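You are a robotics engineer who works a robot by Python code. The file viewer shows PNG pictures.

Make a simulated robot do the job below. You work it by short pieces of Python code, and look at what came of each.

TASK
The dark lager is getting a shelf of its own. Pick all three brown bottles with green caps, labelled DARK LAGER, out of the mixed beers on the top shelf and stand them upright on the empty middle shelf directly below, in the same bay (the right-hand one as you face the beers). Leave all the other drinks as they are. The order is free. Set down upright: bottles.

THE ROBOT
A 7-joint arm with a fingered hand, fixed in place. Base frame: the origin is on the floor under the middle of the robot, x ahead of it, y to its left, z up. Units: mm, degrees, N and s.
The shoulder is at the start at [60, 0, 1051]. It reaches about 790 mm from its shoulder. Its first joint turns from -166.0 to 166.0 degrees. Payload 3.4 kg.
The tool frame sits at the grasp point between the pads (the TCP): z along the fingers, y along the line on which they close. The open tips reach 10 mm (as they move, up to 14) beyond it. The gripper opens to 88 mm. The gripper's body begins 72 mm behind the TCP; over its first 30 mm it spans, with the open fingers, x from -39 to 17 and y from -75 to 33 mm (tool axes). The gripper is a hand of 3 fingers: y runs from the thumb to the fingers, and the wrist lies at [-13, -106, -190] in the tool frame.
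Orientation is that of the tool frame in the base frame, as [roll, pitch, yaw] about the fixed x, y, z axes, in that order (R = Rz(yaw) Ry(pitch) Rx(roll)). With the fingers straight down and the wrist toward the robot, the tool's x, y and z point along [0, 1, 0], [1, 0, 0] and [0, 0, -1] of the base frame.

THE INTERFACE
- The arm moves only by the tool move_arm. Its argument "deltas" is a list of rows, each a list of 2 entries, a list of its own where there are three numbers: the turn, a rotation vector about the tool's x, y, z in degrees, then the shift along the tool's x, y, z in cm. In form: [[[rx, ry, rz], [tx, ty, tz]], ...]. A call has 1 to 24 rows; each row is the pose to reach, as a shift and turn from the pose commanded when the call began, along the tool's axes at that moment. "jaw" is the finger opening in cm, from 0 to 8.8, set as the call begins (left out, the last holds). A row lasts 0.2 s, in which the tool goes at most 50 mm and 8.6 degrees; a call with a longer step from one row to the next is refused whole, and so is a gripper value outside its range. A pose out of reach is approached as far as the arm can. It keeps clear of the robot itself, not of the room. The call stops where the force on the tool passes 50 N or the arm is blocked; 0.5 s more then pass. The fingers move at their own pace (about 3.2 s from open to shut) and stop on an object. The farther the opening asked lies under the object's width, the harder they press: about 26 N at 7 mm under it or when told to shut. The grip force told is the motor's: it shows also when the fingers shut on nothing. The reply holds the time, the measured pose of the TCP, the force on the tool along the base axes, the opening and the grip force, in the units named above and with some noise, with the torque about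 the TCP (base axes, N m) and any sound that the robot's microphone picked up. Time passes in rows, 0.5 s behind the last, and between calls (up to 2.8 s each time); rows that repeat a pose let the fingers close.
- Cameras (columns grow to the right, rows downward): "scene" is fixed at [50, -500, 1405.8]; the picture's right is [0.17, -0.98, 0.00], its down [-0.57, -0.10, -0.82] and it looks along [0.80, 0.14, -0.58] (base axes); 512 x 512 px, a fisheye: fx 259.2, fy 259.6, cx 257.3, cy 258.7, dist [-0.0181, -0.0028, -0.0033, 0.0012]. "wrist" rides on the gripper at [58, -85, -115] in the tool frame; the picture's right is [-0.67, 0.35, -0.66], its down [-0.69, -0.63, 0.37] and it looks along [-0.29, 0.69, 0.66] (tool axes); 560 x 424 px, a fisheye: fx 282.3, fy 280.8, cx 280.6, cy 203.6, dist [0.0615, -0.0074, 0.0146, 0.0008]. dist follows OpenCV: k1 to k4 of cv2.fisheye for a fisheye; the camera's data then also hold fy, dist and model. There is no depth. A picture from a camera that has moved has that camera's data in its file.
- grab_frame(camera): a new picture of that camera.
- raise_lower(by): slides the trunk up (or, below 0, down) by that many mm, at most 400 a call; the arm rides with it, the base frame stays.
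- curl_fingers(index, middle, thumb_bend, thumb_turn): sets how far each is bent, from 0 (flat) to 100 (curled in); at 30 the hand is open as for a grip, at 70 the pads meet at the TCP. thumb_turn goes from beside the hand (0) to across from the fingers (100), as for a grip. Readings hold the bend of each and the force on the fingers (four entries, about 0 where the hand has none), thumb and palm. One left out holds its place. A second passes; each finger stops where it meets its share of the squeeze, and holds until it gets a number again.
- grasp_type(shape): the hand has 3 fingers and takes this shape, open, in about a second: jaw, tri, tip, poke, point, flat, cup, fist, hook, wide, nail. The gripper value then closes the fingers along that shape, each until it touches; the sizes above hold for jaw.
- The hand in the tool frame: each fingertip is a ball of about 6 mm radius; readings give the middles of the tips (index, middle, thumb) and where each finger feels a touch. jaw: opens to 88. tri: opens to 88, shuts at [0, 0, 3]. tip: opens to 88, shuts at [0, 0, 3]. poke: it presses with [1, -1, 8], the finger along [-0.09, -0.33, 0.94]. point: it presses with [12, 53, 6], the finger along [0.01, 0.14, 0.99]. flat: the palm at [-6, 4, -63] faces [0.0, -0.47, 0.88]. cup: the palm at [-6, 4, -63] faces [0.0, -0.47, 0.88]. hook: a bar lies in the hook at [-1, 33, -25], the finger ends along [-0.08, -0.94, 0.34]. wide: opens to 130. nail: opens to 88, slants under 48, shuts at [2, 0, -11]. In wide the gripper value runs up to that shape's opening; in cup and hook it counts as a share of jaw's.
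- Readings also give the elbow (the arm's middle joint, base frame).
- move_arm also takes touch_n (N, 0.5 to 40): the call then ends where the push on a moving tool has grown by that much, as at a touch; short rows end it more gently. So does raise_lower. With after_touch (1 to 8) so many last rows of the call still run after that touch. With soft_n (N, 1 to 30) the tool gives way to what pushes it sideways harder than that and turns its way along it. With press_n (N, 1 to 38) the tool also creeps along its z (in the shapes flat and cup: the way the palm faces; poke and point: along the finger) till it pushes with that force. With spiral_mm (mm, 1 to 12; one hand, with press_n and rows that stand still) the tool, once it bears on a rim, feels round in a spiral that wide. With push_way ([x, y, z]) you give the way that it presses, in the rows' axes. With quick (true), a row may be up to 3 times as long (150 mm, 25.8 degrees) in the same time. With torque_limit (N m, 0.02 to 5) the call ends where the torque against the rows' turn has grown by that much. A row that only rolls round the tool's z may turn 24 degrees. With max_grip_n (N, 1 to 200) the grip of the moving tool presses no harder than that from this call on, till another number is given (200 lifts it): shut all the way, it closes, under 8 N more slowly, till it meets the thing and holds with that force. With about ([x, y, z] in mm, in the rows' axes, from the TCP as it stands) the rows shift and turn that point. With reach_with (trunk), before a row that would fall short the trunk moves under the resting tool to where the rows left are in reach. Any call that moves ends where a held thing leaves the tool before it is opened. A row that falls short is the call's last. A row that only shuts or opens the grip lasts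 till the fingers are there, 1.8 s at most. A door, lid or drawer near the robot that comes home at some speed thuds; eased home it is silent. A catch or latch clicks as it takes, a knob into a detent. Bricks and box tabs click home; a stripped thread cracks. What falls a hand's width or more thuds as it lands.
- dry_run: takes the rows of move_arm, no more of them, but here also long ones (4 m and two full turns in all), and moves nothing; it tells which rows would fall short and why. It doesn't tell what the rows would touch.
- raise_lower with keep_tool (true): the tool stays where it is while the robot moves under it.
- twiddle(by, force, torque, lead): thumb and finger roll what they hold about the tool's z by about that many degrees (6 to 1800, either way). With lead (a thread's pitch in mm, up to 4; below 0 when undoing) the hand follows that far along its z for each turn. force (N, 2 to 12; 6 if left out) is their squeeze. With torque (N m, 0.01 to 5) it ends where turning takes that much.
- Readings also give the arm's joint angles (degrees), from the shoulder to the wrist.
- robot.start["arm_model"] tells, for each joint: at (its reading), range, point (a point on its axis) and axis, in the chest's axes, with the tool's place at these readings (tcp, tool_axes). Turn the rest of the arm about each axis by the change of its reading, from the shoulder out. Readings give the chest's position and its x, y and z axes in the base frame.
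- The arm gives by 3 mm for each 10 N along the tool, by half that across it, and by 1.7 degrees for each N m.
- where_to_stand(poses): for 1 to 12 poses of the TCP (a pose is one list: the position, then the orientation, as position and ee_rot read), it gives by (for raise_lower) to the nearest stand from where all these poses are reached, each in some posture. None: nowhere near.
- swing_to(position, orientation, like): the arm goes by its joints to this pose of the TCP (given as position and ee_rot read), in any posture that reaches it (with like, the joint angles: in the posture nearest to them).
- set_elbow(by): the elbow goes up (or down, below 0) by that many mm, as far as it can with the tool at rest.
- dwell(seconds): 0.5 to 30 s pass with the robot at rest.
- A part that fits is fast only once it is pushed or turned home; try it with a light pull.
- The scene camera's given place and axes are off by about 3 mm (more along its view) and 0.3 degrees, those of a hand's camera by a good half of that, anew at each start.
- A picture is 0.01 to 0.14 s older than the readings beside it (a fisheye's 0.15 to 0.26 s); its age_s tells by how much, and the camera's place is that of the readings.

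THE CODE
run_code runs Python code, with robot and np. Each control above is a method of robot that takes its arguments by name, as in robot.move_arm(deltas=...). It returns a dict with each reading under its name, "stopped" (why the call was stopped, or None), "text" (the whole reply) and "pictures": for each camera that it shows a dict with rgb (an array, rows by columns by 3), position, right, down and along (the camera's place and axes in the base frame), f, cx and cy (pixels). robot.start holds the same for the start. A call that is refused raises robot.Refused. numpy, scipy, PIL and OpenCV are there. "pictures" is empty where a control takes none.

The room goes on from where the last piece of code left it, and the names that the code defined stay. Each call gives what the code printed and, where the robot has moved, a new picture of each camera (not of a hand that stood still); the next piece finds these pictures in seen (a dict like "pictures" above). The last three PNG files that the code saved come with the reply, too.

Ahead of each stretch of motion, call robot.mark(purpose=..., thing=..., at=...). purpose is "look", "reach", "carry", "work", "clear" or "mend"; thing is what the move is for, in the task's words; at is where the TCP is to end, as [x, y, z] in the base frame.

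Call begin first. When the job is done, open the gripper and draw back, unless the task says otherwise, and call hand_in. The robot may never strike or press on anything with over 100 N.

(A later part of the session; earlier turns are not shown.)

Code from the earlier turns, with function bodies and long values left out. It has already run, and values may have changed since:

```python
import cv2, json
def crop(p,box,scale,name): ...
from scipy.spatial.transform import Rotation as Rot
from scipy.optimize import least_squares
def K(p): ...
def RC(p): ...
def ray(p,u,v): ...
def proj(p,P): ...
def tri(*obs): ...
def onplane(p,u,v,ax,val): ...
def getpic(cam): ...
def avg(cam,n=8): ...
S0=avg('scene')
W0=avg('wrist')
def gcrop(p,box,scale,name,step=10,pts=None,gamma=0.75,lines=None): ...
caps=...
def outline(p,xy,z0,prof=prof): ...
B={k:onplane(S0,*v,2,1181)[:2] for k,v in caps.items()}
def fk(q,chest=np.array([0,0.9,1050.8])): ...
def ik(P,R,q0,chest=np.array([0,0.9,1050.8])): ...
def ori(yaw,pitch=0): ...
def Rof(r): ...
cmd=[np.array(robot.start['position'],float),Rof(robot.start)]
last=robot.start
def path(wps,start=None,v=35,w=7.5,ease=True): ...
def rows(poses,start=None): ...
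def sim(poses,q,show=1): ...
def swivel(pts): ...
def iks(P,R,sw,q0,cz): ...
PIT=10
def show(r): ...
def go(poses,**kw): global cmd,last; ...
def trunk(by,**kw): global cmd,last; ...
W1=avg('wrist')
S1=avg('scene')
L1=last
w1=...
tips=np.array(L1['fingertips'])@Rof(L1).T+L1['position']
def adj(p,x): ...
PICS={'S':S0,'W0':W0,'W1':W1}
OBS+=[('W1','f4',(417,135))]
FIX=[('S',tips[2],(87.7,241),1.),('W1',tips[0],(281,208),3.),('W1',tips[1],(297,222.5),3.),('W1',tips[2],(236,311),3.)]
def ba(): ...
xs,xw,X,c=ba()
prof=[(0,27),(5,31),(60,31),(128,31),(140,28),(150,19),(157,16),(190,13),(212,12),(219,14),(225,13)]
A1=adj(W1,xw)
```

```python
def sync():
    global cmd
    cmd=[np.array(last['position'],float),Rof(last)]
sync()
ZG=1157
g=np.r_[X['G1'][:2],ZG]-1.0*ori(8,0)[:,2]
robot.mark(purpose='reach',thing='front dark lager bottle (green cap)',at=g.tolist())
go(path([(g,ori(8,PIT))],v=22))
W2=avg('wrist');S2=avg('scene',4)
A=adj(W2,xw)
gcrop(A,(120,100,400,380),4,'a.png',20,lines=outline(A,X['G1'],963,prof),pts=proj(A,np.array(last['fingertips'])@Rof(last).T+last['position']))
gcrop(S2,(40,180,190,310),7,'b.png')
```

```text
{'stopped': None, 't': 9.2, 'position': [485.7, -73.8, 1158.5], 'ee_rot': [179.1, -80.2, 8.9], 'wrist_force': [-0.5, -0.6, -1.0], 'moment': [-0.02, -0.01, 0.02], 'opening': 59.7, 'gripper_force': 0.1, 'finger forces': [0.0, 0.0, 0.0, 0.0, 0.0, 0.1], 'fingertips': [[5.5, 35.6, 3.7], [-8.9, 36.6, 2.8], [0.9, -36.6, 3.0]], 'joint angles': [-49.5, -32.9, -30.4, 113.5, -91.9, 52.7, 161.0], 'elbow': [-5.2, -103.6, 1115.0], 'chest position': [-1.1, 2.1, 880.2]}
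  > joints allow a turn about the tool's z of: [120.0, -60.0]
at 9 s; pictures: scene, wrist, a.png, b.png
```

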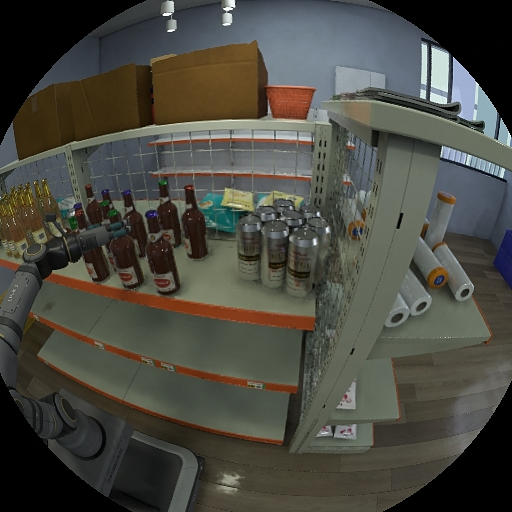

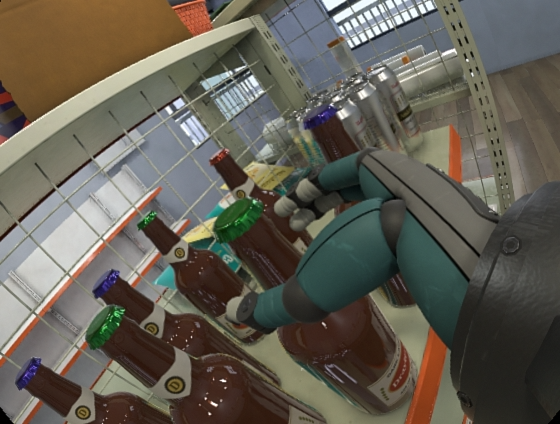

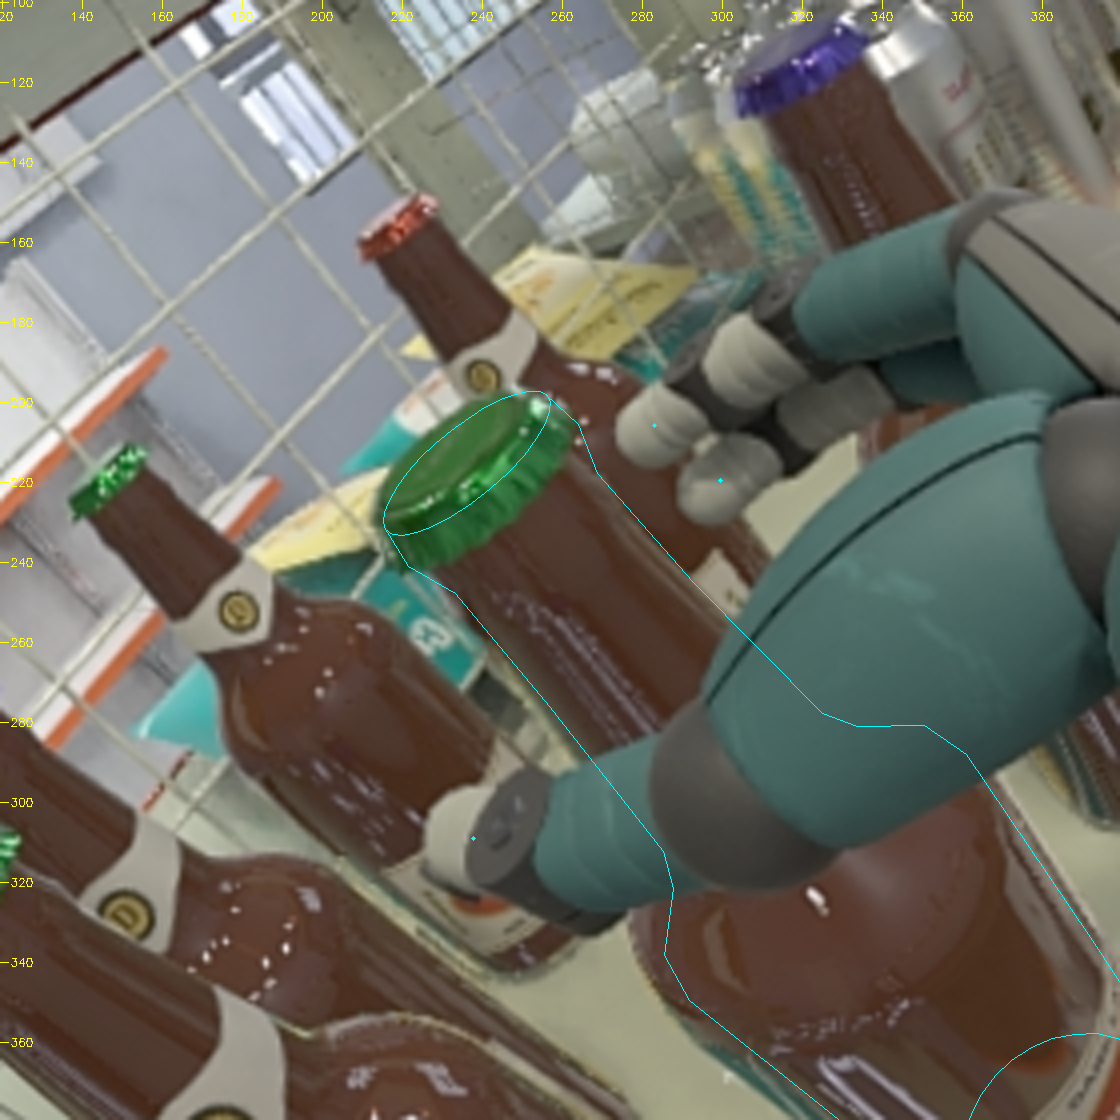

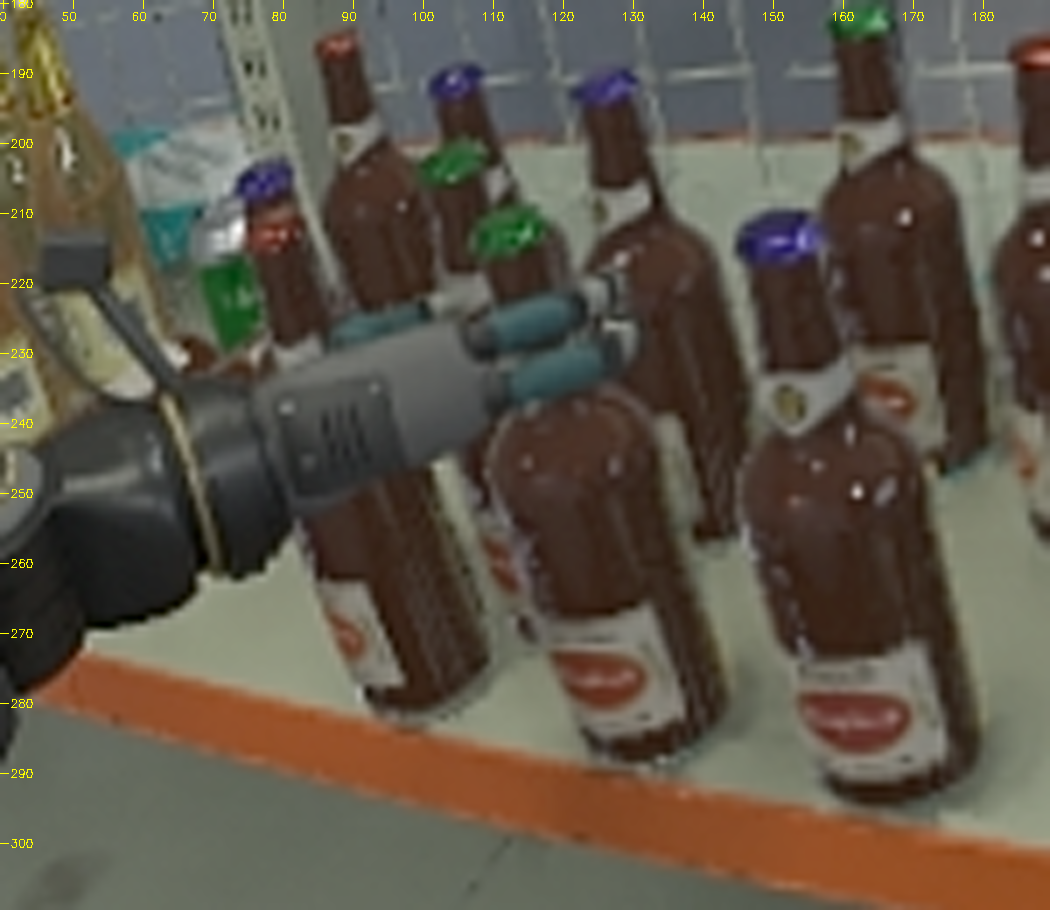

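```python
L2=last
r=go([tuple(cmd)],jaw=1.4)
Wc=avg('wrist',3);A=adj(Wc,xw)
gcrop(A,(160,140,440,424),4,'a.png',20,lines=outline(A,X['G1'],963,prof))
```

```text
{'stopped': None, 't': 11.1, 'position': [488.1, -73.6, 1159.0], 'ee_rot': [179.9, -80.0, 8.1], 'wrist_force': [1.9, -0.6, 4.7], 'moment': [-0.16, -0.03, 0.02], 'opening': 20.8, 'gripper_force': 25.7, 'finger forces': [18.2, 9.0, 0.1, 0.0, 23.1, 0.0], 'fingertips': [[1.2, 15.4, 2.9], [-8.7, 16.9, 3.3], [-1.3, -19.0, 1.7]], 'joint angles': [-49.7, -32.8, -30.4, 113.0, -91.2, 52.8, 160.3], 'elbow': [-2.2, -101.5, 1115.7], 'chest position': [-1.1, 2.1, 880.3]}
  > mean force: [0.78, -0.29, 1.29]
  > touch: [[0.8, 13.6, 2.4], [-9.2, 13.6, 2.4], [-0.7, -15.7, 0.1]]
  > joints allow a turn about the tool's z of: [120.0, -60.0]
at 11 s; pictures: scene, wrist, a.png
```

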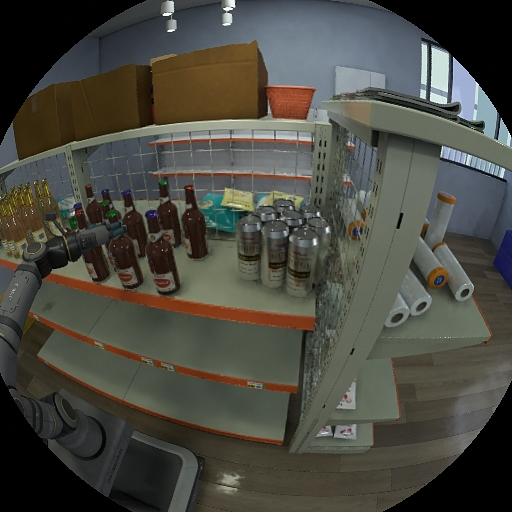

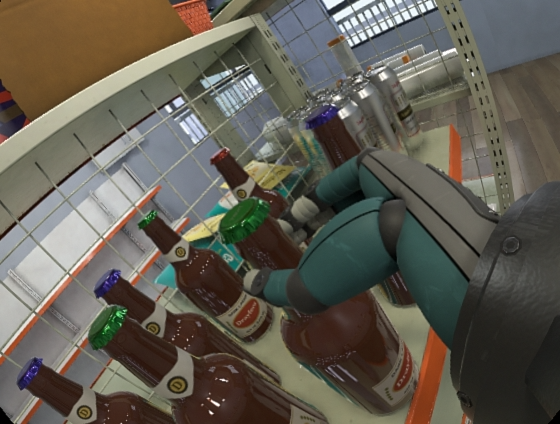

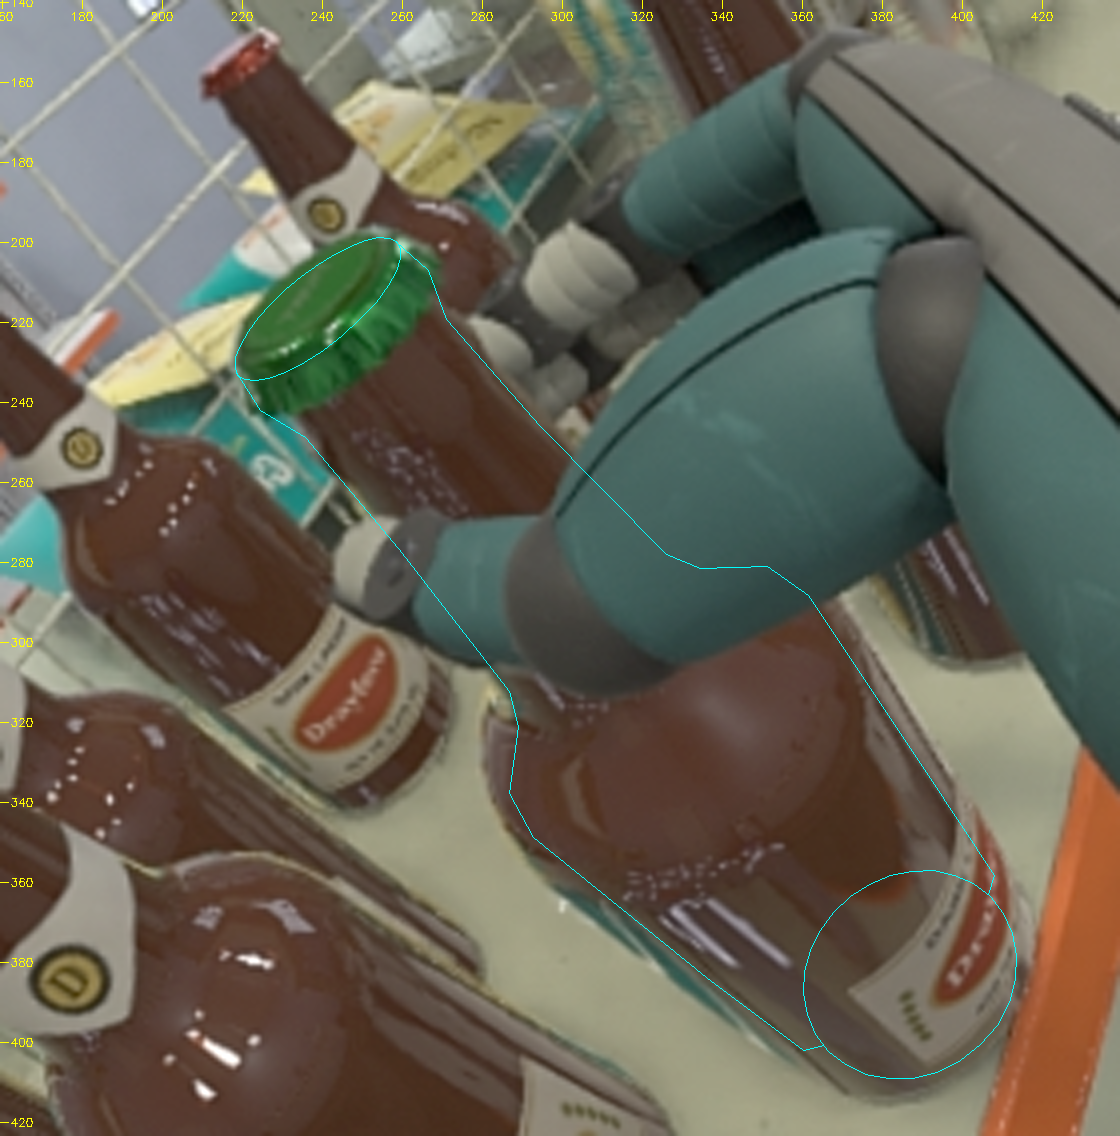

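```python
PL1=np.array([540,-200,ZG-349.])
robot.mark(purpose='carry',thing='first dark lager bottle to the middle shelf',at=PL1.tolist())
r=go(path([(g+[0,0,26],ori(8,PIT))],v=12))
Wl=avg('wrist',3);A=adj(Wl,xw)
gcrop(A,(160,140,440,424),4,'a.png',20,lines=outline(A,X['G1'],963+r['position'][2]-1158.5,prof))
```

```text
{'stopped': None, 't': 13.2, 'position': [486.7, -72.6, 1184.2], 'ee_rot': [-179.5, -79.9, 7.6], 'wrist_force': [-0.2, 0.3, -6.8], 'moment': [-0.04, 0.01, -0.01], 'opening': 18.5, 'gripper_force': 17.5, 'finger forces': [8.9, 6.1, 0.1, 0.0, 14.8, 0.0], 'fingertips': [[5.1, 12.8, 2.9], [-10.1, 16.5, 2.2], [-1.0, -18.8, 2.3]], 'joint angles': [-50.3, -31.7, -29.9, 107.5, -87.3, 53.9, 154.8], 'elbow': [2.7, -97.3, 1117.2], 'chest position': [-0.7, 2.0, 880.2]}
  > touch: [[4.4, 9.9, 1.1], [-11.6, 11.7, 2.4], [-2.2, -14.7, 0.8]]
  > joints allow a turn about the tool's z of: [110.0, -70.0]
at 13 s; pictures: scene, wrist, a.png
```

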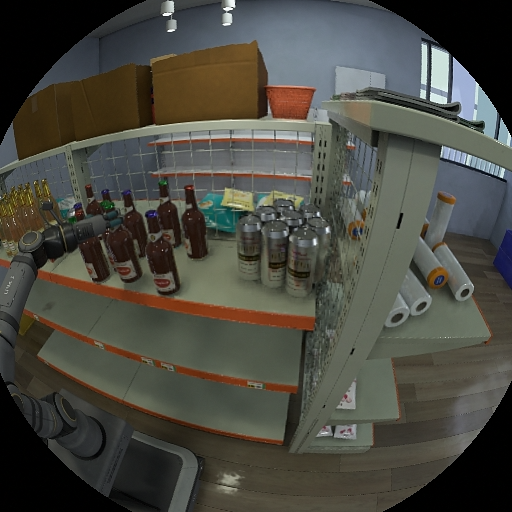

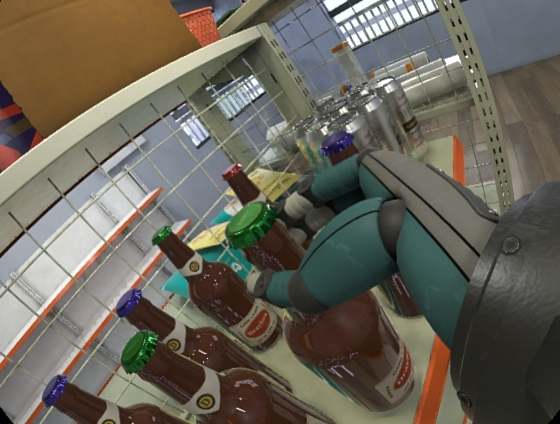

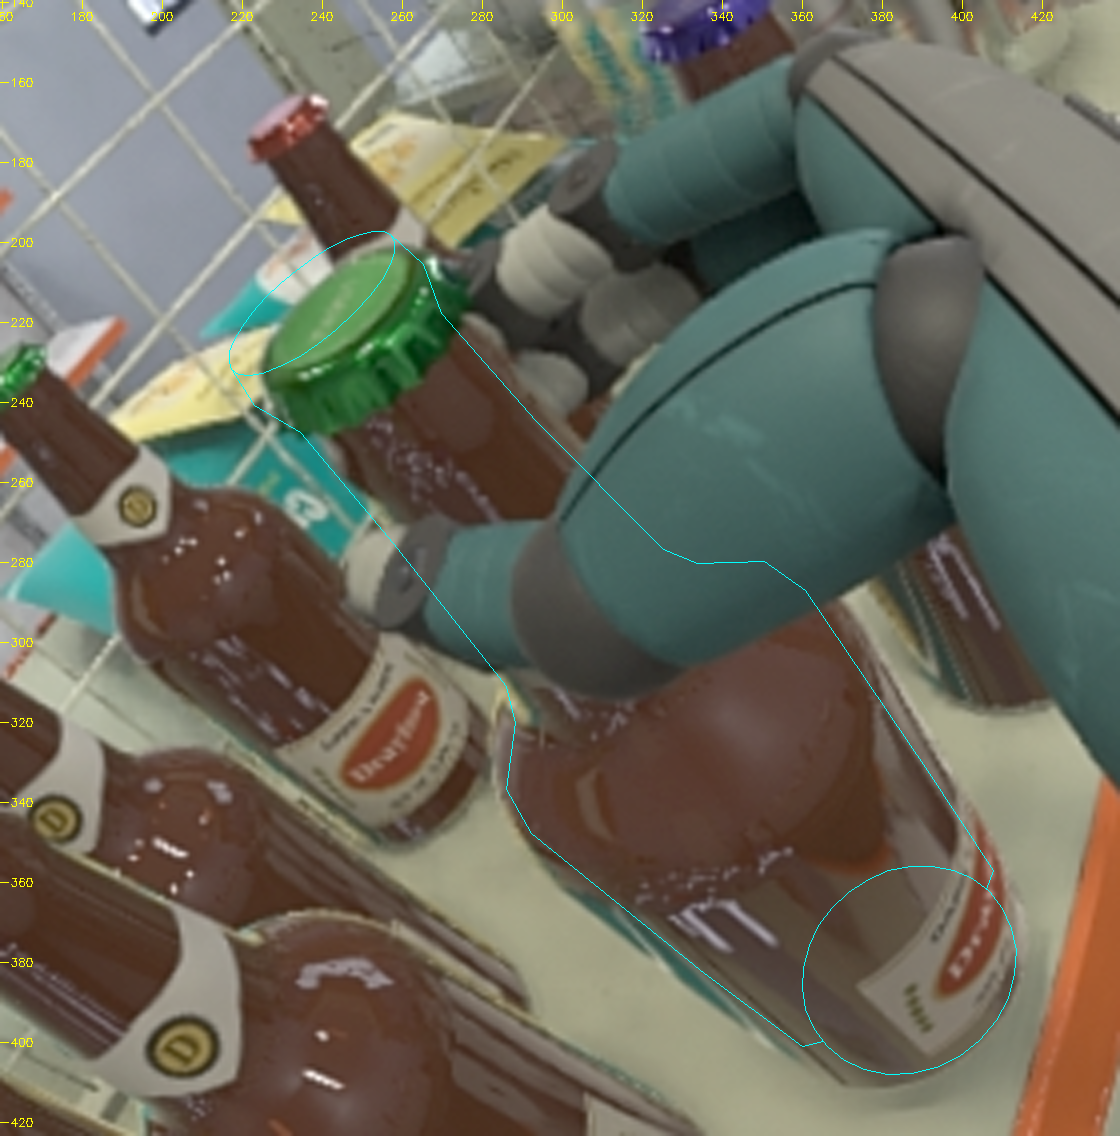

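```python
def capc(p,box=(190,170,320,280)):
    im=p['rgb'][box[1]:box[3],box[0]:box[2]].astype(float)
    m=((im[...,1]>1.35*im[...,0])&(im[...,1]>1.35*im[...,2])).astype(np.uint8)
    m=cv2.morphologyEx(m,cv2.MORPH_CLOSE,np.ones((5,5),np.uint8))
    cs,_=cv2.findContours(m,cv2.RETR_EXTERNAL,cv2.CHAIN_APPROX_NONE)
    c=cv2.convexHull(max(cs,key=cv2.contourArea));M=cv2.moments(c)
    return np.array([M['m10']/M['m00']+box[0],M['m01']/M['m00']+box[1],M['m00']])
print(capc(W2),capc(Wc),capc(Wl),capc(getpic('wrist')))
r=go([tuple(cmd)],jaw=0)
Wm=avg('wrist',3);A=adj(Wm,xw);print(capc(Wm))
gcrop(A,(160,140,440,424),4,'a.png',20,lines=outline(A,X['G1'],963+r['position'][2]-1158.5,prof))
```

```text
[ 236.   220.1 1401.5] [ 242.8  220.2 1465.5] [ 249.9  225.1 1608. ] [ 249.8  225.2 1616. ]
{'stopped': None, 't': 14.1, 'position': [486.9, -72.7, 1184.2], 'ee_rot': [-179.5, -79.9, 7.6], 'wrist_force': [0.1, 0.7, -6.9], 'moment': [-0.01, 0.03, 0.04], 'opening': 15.7, 'gripper_force': 26.1, 'finger forces': [14.4, 9.5, 0.0, 0.0, 23.7, 0.0], 'fingertips': [[8.3, 11.4, 2.4], [-10.2, 14.7, 3.5], [-1.0, -18.8, 2.3]], 'joint angles': [-50.3, -31.7, -29.9, 107.6, -87.4, 53.8, 154.9], 'elbow': [2.7, -97.3, 1117.2], 'chest position': [0.3, -0.8, 880.1]}
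  > mean force: [0.26, -0.14, -7.27]
  > touch: [[7.7, 8.9, 2.5], [-10.9, 12.4, 2.9], [-1.4, -15.1, 0.6]]
  > joints allow a turn about the tool's z of: [110.0, -70.0]
[ 252.4  224.2 1600. ]
at 14 s; pictures: scene, wrist, a.png
```

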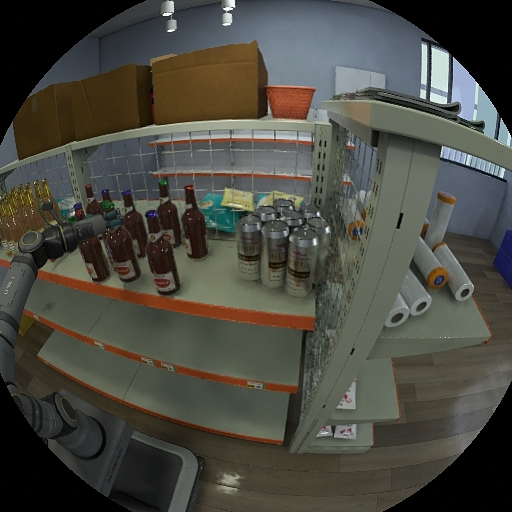

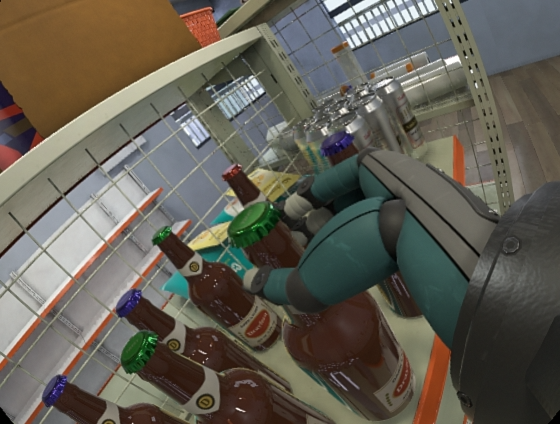

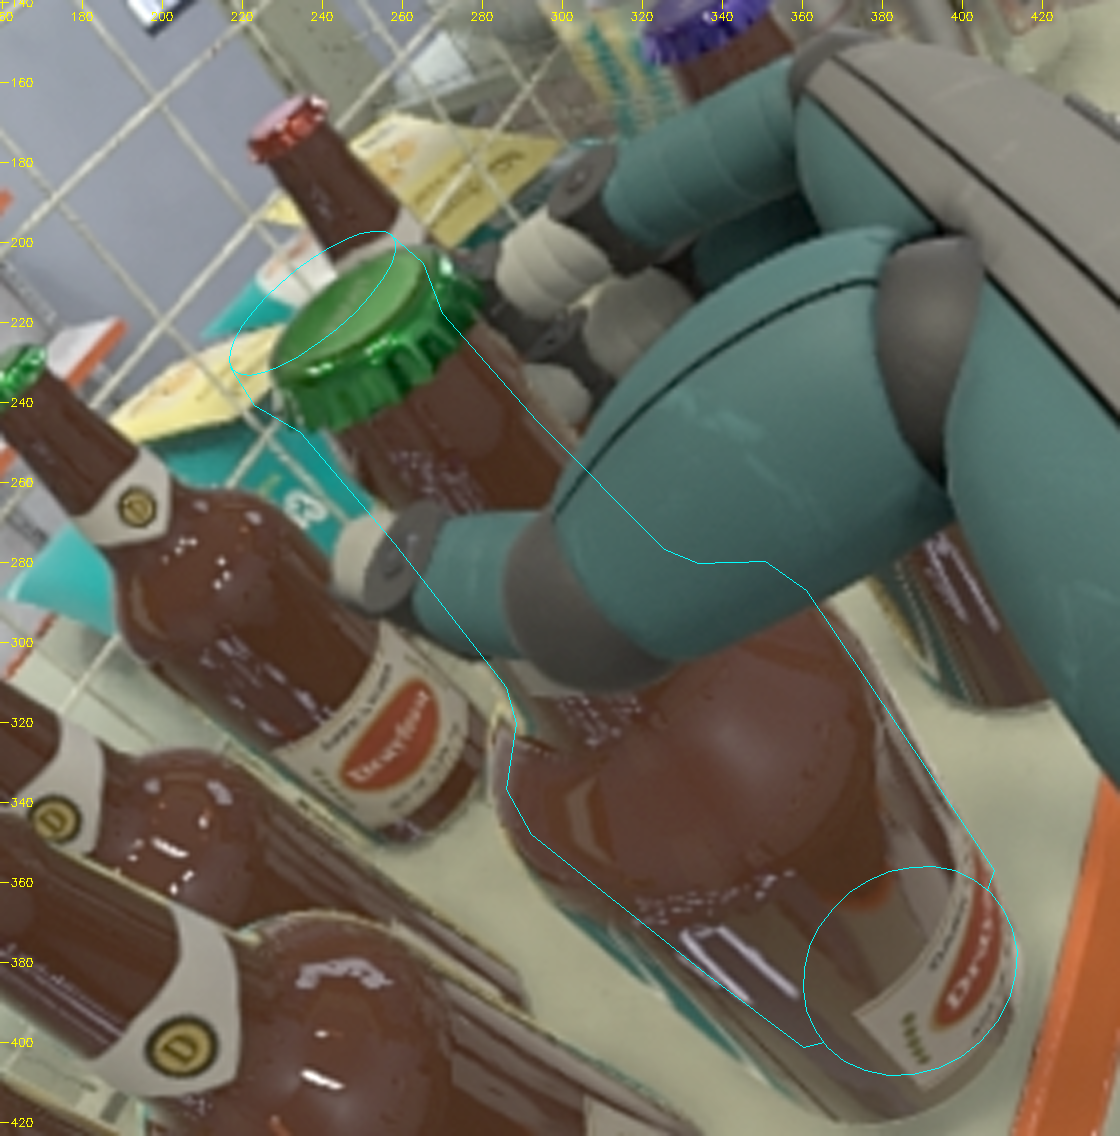

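```python
Wm=avg('wrist',6);Sm=avg('scene',8);A=adj(Wm,xw);AS=adj(Sm,xs)
prof=[(0,29),(5,33),(60,33),(128,33),(140,29),(150,20),(157,17),(190,14),(212,13),(219,15),(225,13)]
gcrop(AS,(80,185,160,300),9,'a.png',lines=outline(AS,X['G1'],963+25.7,prof))
gcrop(AS,(90,190,130,230),20,'b.png',5)
gcrop(A,(215,185,315,300),9,'c.png')
print(capc(Wm),proj(AS,X['G1']+[0,0,25.7]))
```

```text
[ 253.   224.3 1559. ] [109.8 202.8]
at 14 s; pictures: a.png, b.png, c.png
```

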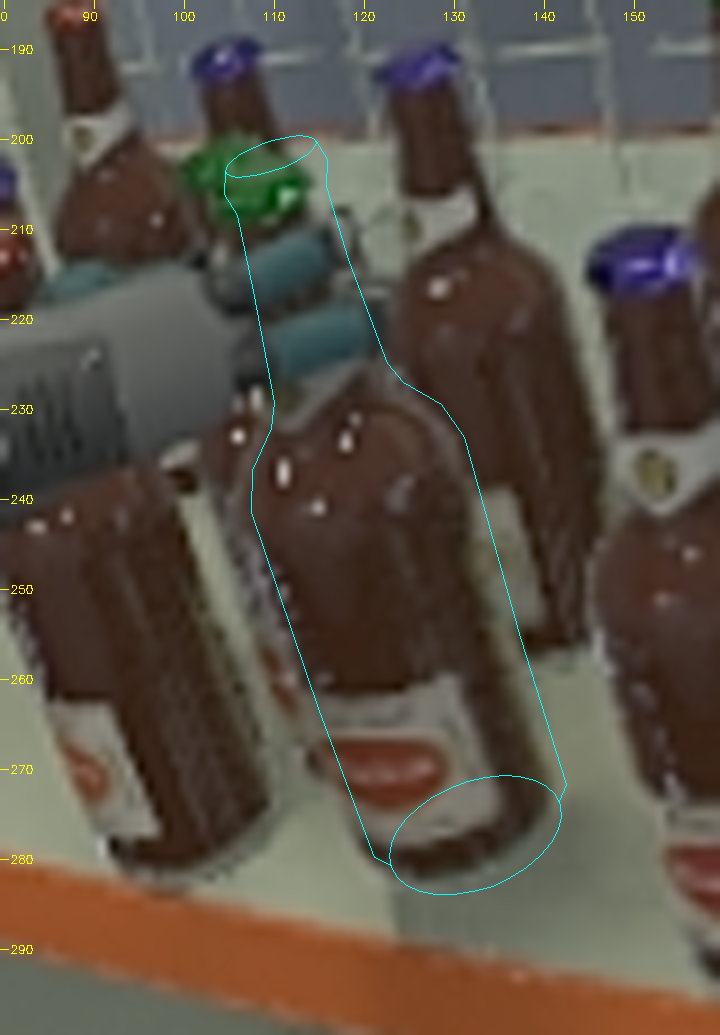

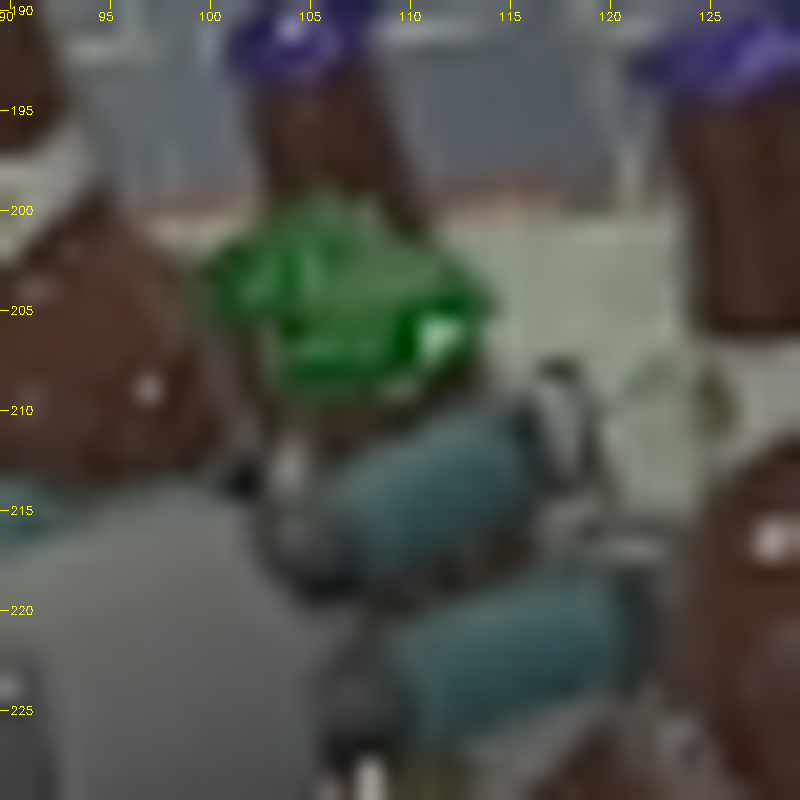

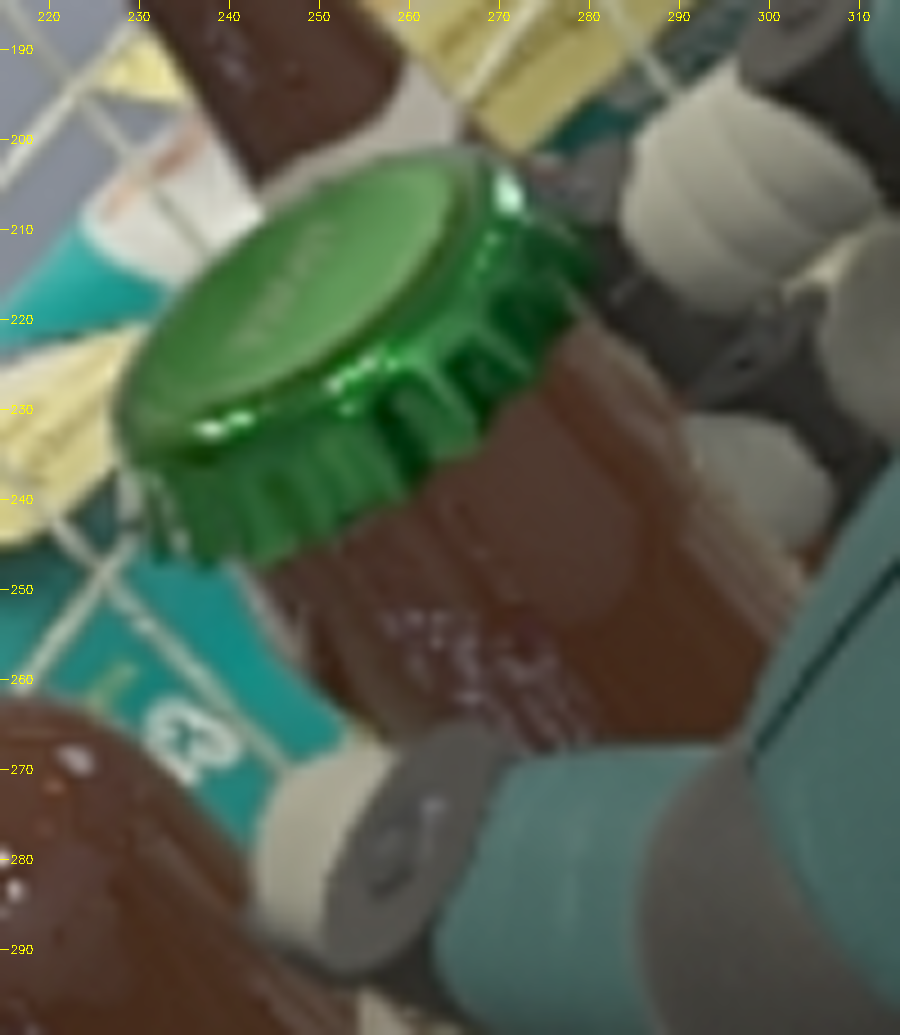

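```python
P,res=tri((AS,108.6,205.6),(A,252.6,224.0));print(P,res,P-last['position'],Rof(last).T@(P-last['position']))
P0,res=tri((adj(S0,xs),*caps['G1']),(adj(W2,xw),238.2,219.3));print(P0,res,P0-L2['position'])
print(robot.grab_frame(camera='wrist')['text'])
```

```text
[ 480.6  -72.  1206.8] [array([-0.,  0.]), array([-0., -0.])] [-6.3  0.7 22.6] [ 21.1  -1.6 -10. ]
[ 487.2  -72.1 1185.5] [array([-0. ,  0.1]), array([-0.5, -0.4])] [ 1.5  1.7 27. ]
taken
at 14 s; pictures: none, as the robot has not moved
```

```python
r=robot.dwell(seconds=2.0);show(r);last=r
Wn=avg('wrist',6);print(capc(Wm),capc(Wn))
gcrop(Wn,(215,185,315,300),9,'c.png')
```

```text
{'stopped': None, 't': 16.1, 'position': [485.0, -73.5, 1185.1], 'ee_rot': [179.9, -79.9, 8.1], 'wrist_force': [0.5, -0.4, 4.1], 'moment': [-0.04, 0.08, 0.0], 'opening': 0.2, 'gripper_force': 25.8, 'finger forces': [2.5, 0.4, 0.0, 0.0, 3.2, 0.1], 'fingertips': [[4.5, -4.6, -1.0], [-8.8, 1.6, 2.8], [-1.5, 6.0, -3.4]], 'joint angles': [-50.3, -31.7, -29.8, 107.4, -87.2, 53.9, 154.6], 'elbow': [2.7, -97.3, 1117.2], 'chest position': [0.2, 0.9, 881.1]}
  > mean force: [0.13, -0.1, 2.32]
  > touch: [[2.0, 13.1, -29.4], [-9.0, 21.1, -37.3], [-2.0, -7.5, -31.8]]
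[ 253.   224.3 1559. ] [311.9 228.6 177.5]
at 16 s; pictures: scene, wrist, c.png
```

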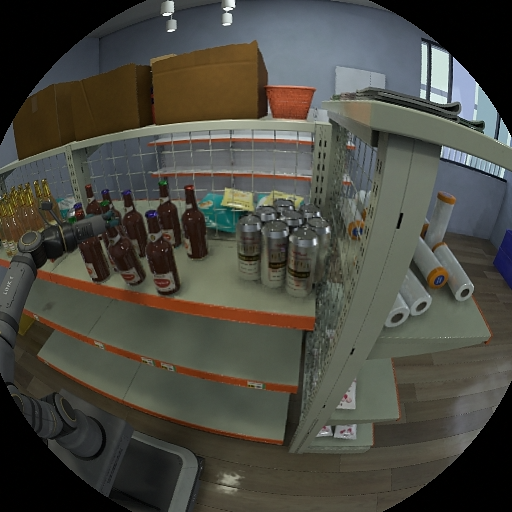

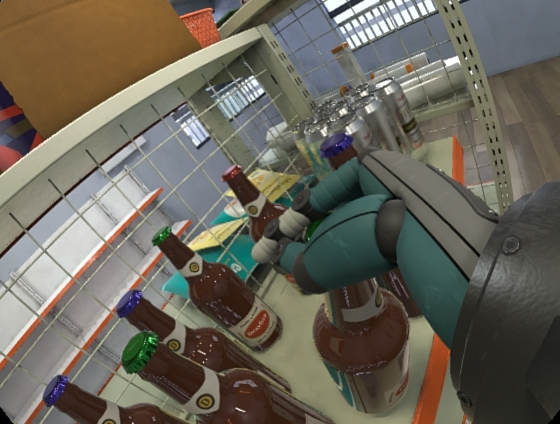

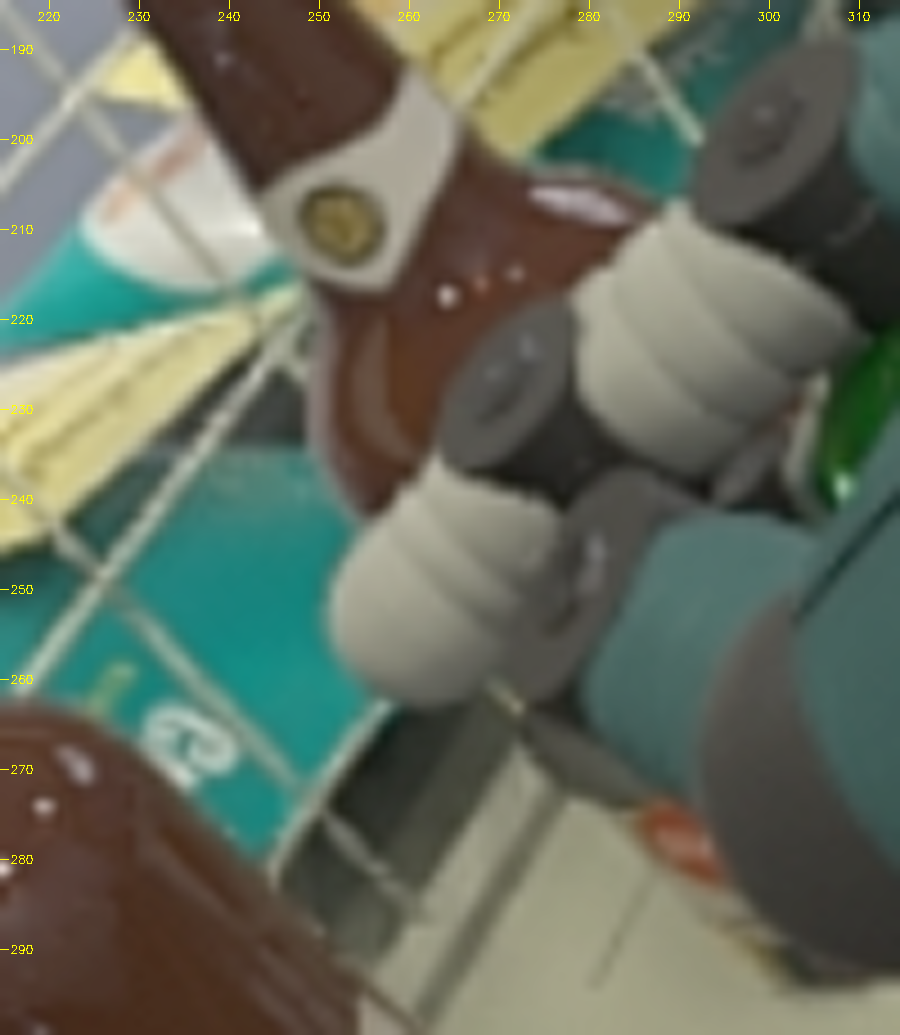

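```python
Sn=avg('scene',8);AS=adj(Sn,xs);A=adj(Wn,xw)
def outline2(p,base,top,prof=None):
    prof=prof or globals()['prof']
    base=np.array(base,float);a=np.array(top)-base;a/=np.linalg.norm(a)
    n=np.cross(a,base-p['position']);n/=np.linalg.norm(n);m=np.cross(a,n)
    L=[proj(p,np.array([base+s*r*n+a*h for h,r in prof])) for s in(1,-1)]
    t=np.linspace(0,2*np.pi,30)[:,None]
    for h,r in (prof[1],prof[-1]): L.append(proj(p,base+a*h+r*np.cos(t)*n+r*np.sin(t)*m))
    return L
top=Rof(last)@np.array([-2,3,-41])+last['position'];print(top)
base=[487,-70,968]
gcrop(AS,(80,185,160,300),9,'a.png',lines=outline2(AS,base,top))
gcrop(A,(240,160,460,424),4,'b.png',20,lines=outline2(A,base,top))
gcrop(A,(240,160,460,424),4,'c.png',20)
```

```text
[ 445.1  -82.1 1190.3]
at 16 s; pictures: a.png, b.png, c.png
```

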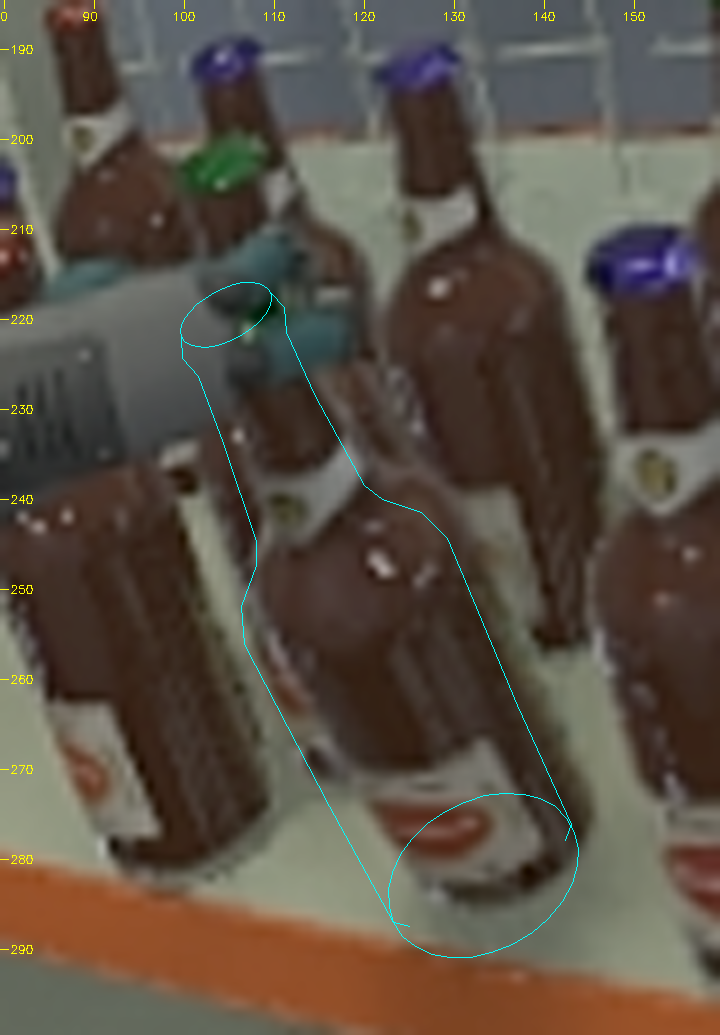

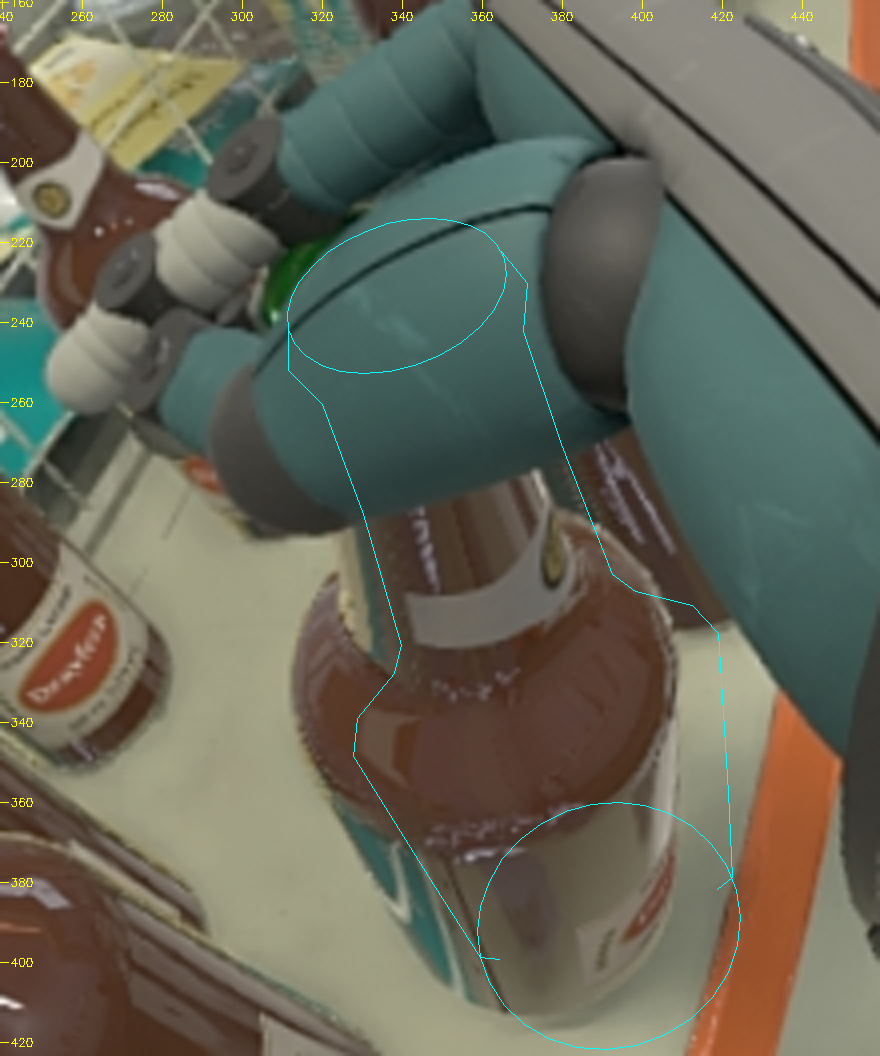

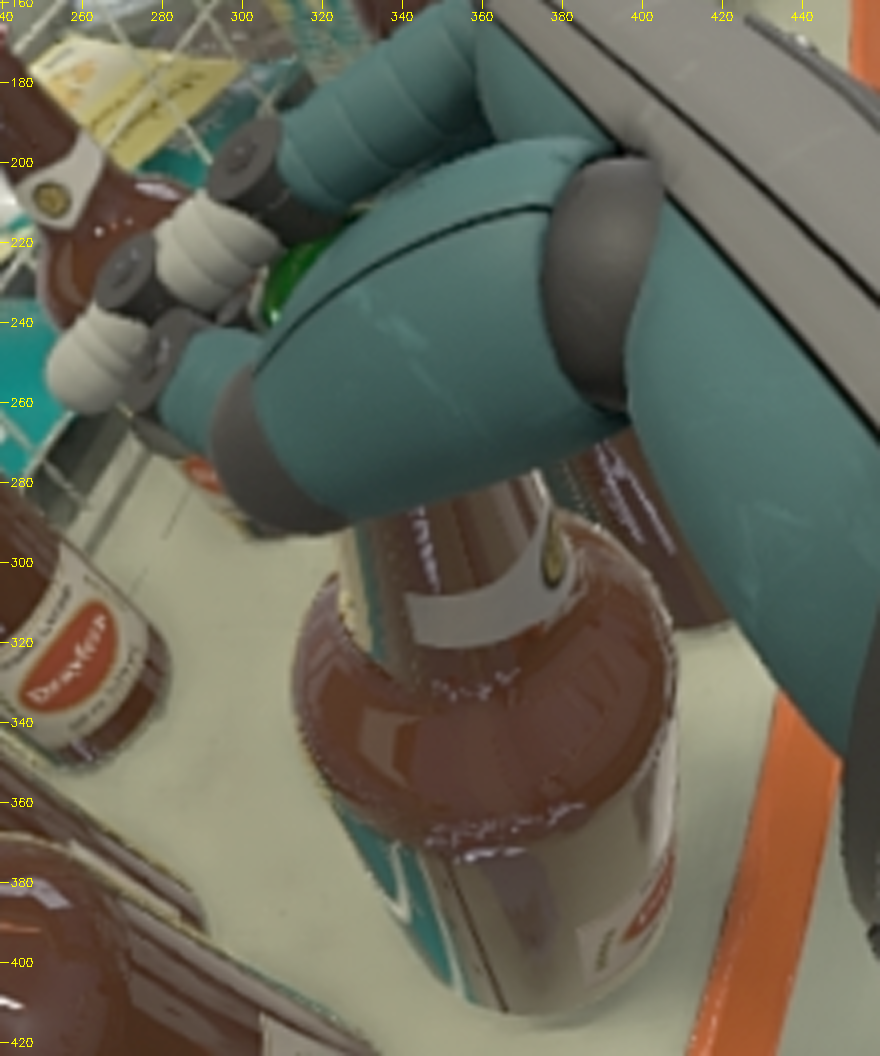

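```python
prof=[(0,27),(5,32.5),(60,33),(124,33),(134,31.5),(142,27.5),(150,20),(157,17),(190,14),(212,13),(219,15),(225,13)]
hh=np.arange(0,225.1,1);rr=np.interp(hh,*zip(*prof))
def sd(p,uv,base,a,dr=0):
    o,d=ray(p,*uv);C=base+hh[:,None]*a;t=((C-o)@a)/(d@a)
    return (np.linalg.norm(o+t[:,None]*d-C,axis=1)-rr*(1+dr/33)).min()
def fitb(obs,b0,t0,z=None):
    def un(x):
        a=np.array([x[3],x[4],220.]);return x[:3],a/np.linalg.norm(a)
    def e(x):
        b,a=un(x);r=[sd(p,uv,b,a)/w for p,uvs,w in obs for uv in uvs]
        if z is not None:r.append((b[2]-z)/1.5)
        return r
    s=least_squares(e,np.r_[b0,t0],loss='soft_l1');b,a=un(s.x);return b,b+222*a,s.fun
wp=[(312.9,327.1),(319.6,354.6),(334.6,379.6),(349.6,403.4),(370.9,413.4),(394.6,405.9),(408.4,377.1),(409.4,339.6),(404.6,309.6),(375.9,280.9),(324.6,297.1),(304.1,235.9)]
sp=[(145.1,274.6),(132.9,247.9),(134,285.1),(117.9,232.3),(125.1,281.8)]
b,t,f=fitb([(A,wp,1),(AS,sp,2)],[500,-70,968],[-50,-10],970);print(b,t,f)
gcrop(AS,(80,185,160,300),9,'a.png',lines=outline2(AS,b,t))
gcrop(A,(240,160,460,424),4,'b.png',20,lines=outline2(A,b,t))
```

```text
[503.4 -71.7 976.7] [ 445.7  -79.6 1190.9] [ 1.2 -0.2 -0.2  0.3 -0.4 -0.9  0.5 -0.4  0.2 -0.1 -0.3 -0.  -1.  -0.7 -0.2 -0.3  1.3  4.4]
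at 16 s; pictures: a.png, b.png
```

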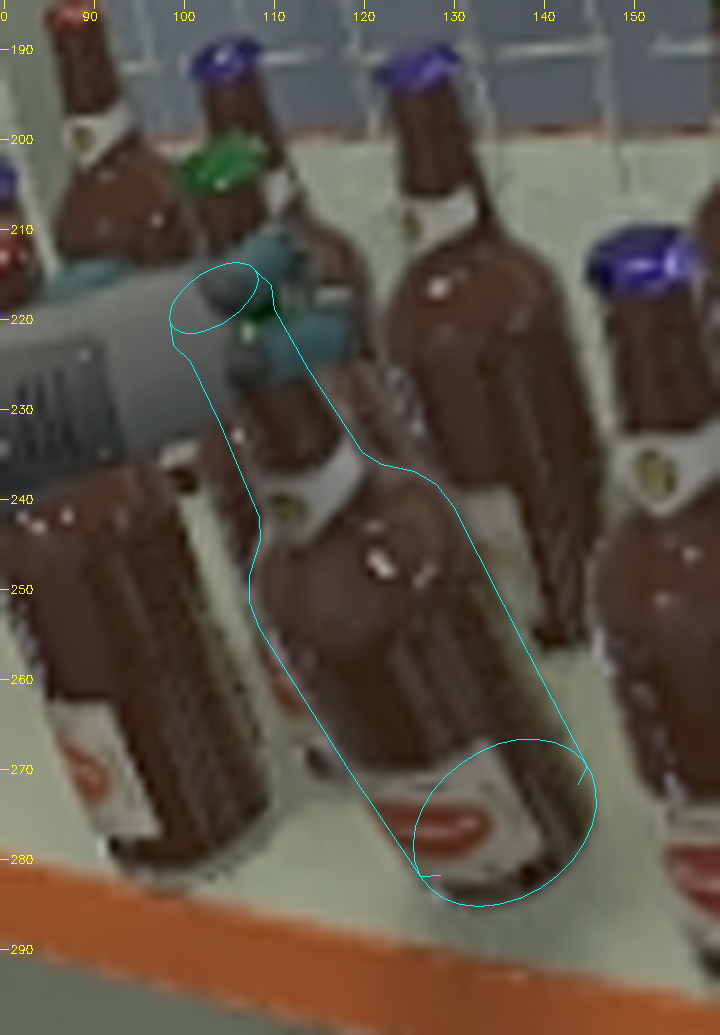

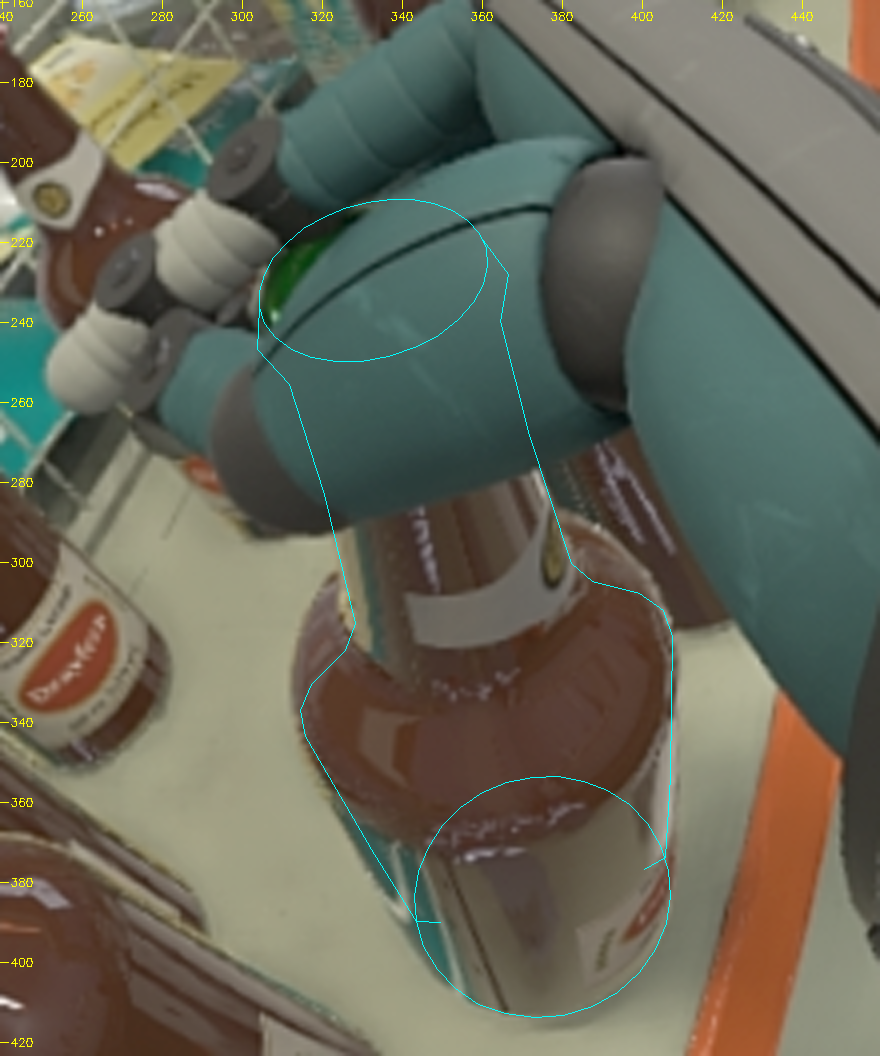

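```python
c0=cmd[0].copy();d=np.array([58.,8,0])
robot.mark(purpose='mend',thing='leaning dark lager bottle, stand it upright',at=(c0+d).tolist())
r=go(path([(c0+d/2+[0,0,3],cmd[1]),(c0+d+[0,0,1],cmd[1])],v=12))
Wn=avg('wrist',4);Sn=avg('scene',6);AS=adj(Sn,xs);A=adj(Wn,xw)
b=[504.5,-71.5,965];t=[504.5,-71.5,1186]
gcrop(AS,(80,185,160,300),9,'a.png',lines=outline2(AS,b,t))
gcrop(A,(240,160,460,424),4,'b.png',20,lines=outline2(A,b,t))
```

```text
{'stopped': None, 't': 18.2, 'position': [543.3, -65.8, 1183.7], 'ee_rot': [-179.5, -79.9, 7.5], 'wrist_force': [0.8, 0.6, 1.7], 'moment': [-0.01, 0.05, -0.04], 'opening': 0.1, 'gripper_force': 12.0, 'finger forces': [0.9, 0.5, 0.0, 0.0, 2.0, 0.1], 'fingertips': [[3.9, -5.4, 1.1], [-8.8, 1.6, 2.8], [-0.7, 5.7, -3.3]], 'joint angles': [-54.7, -18.2, -39.8, 97.4, -83.8, 46.6, 156.8], 'elbow': [44.8, -58.2, 1135.1], 'chest position': [0.5, 1.1, 881.5]}
  > touch: [[1.1, 9.5, -29.8], [-7.9, 21.9, -39.5], [-0.5, -7.3, -33.7]]
  > joints allow a turn about the tool's z of: [120.0, -60.0]
at 18 s; pictures: scene, wrist, a.png, b.png
```

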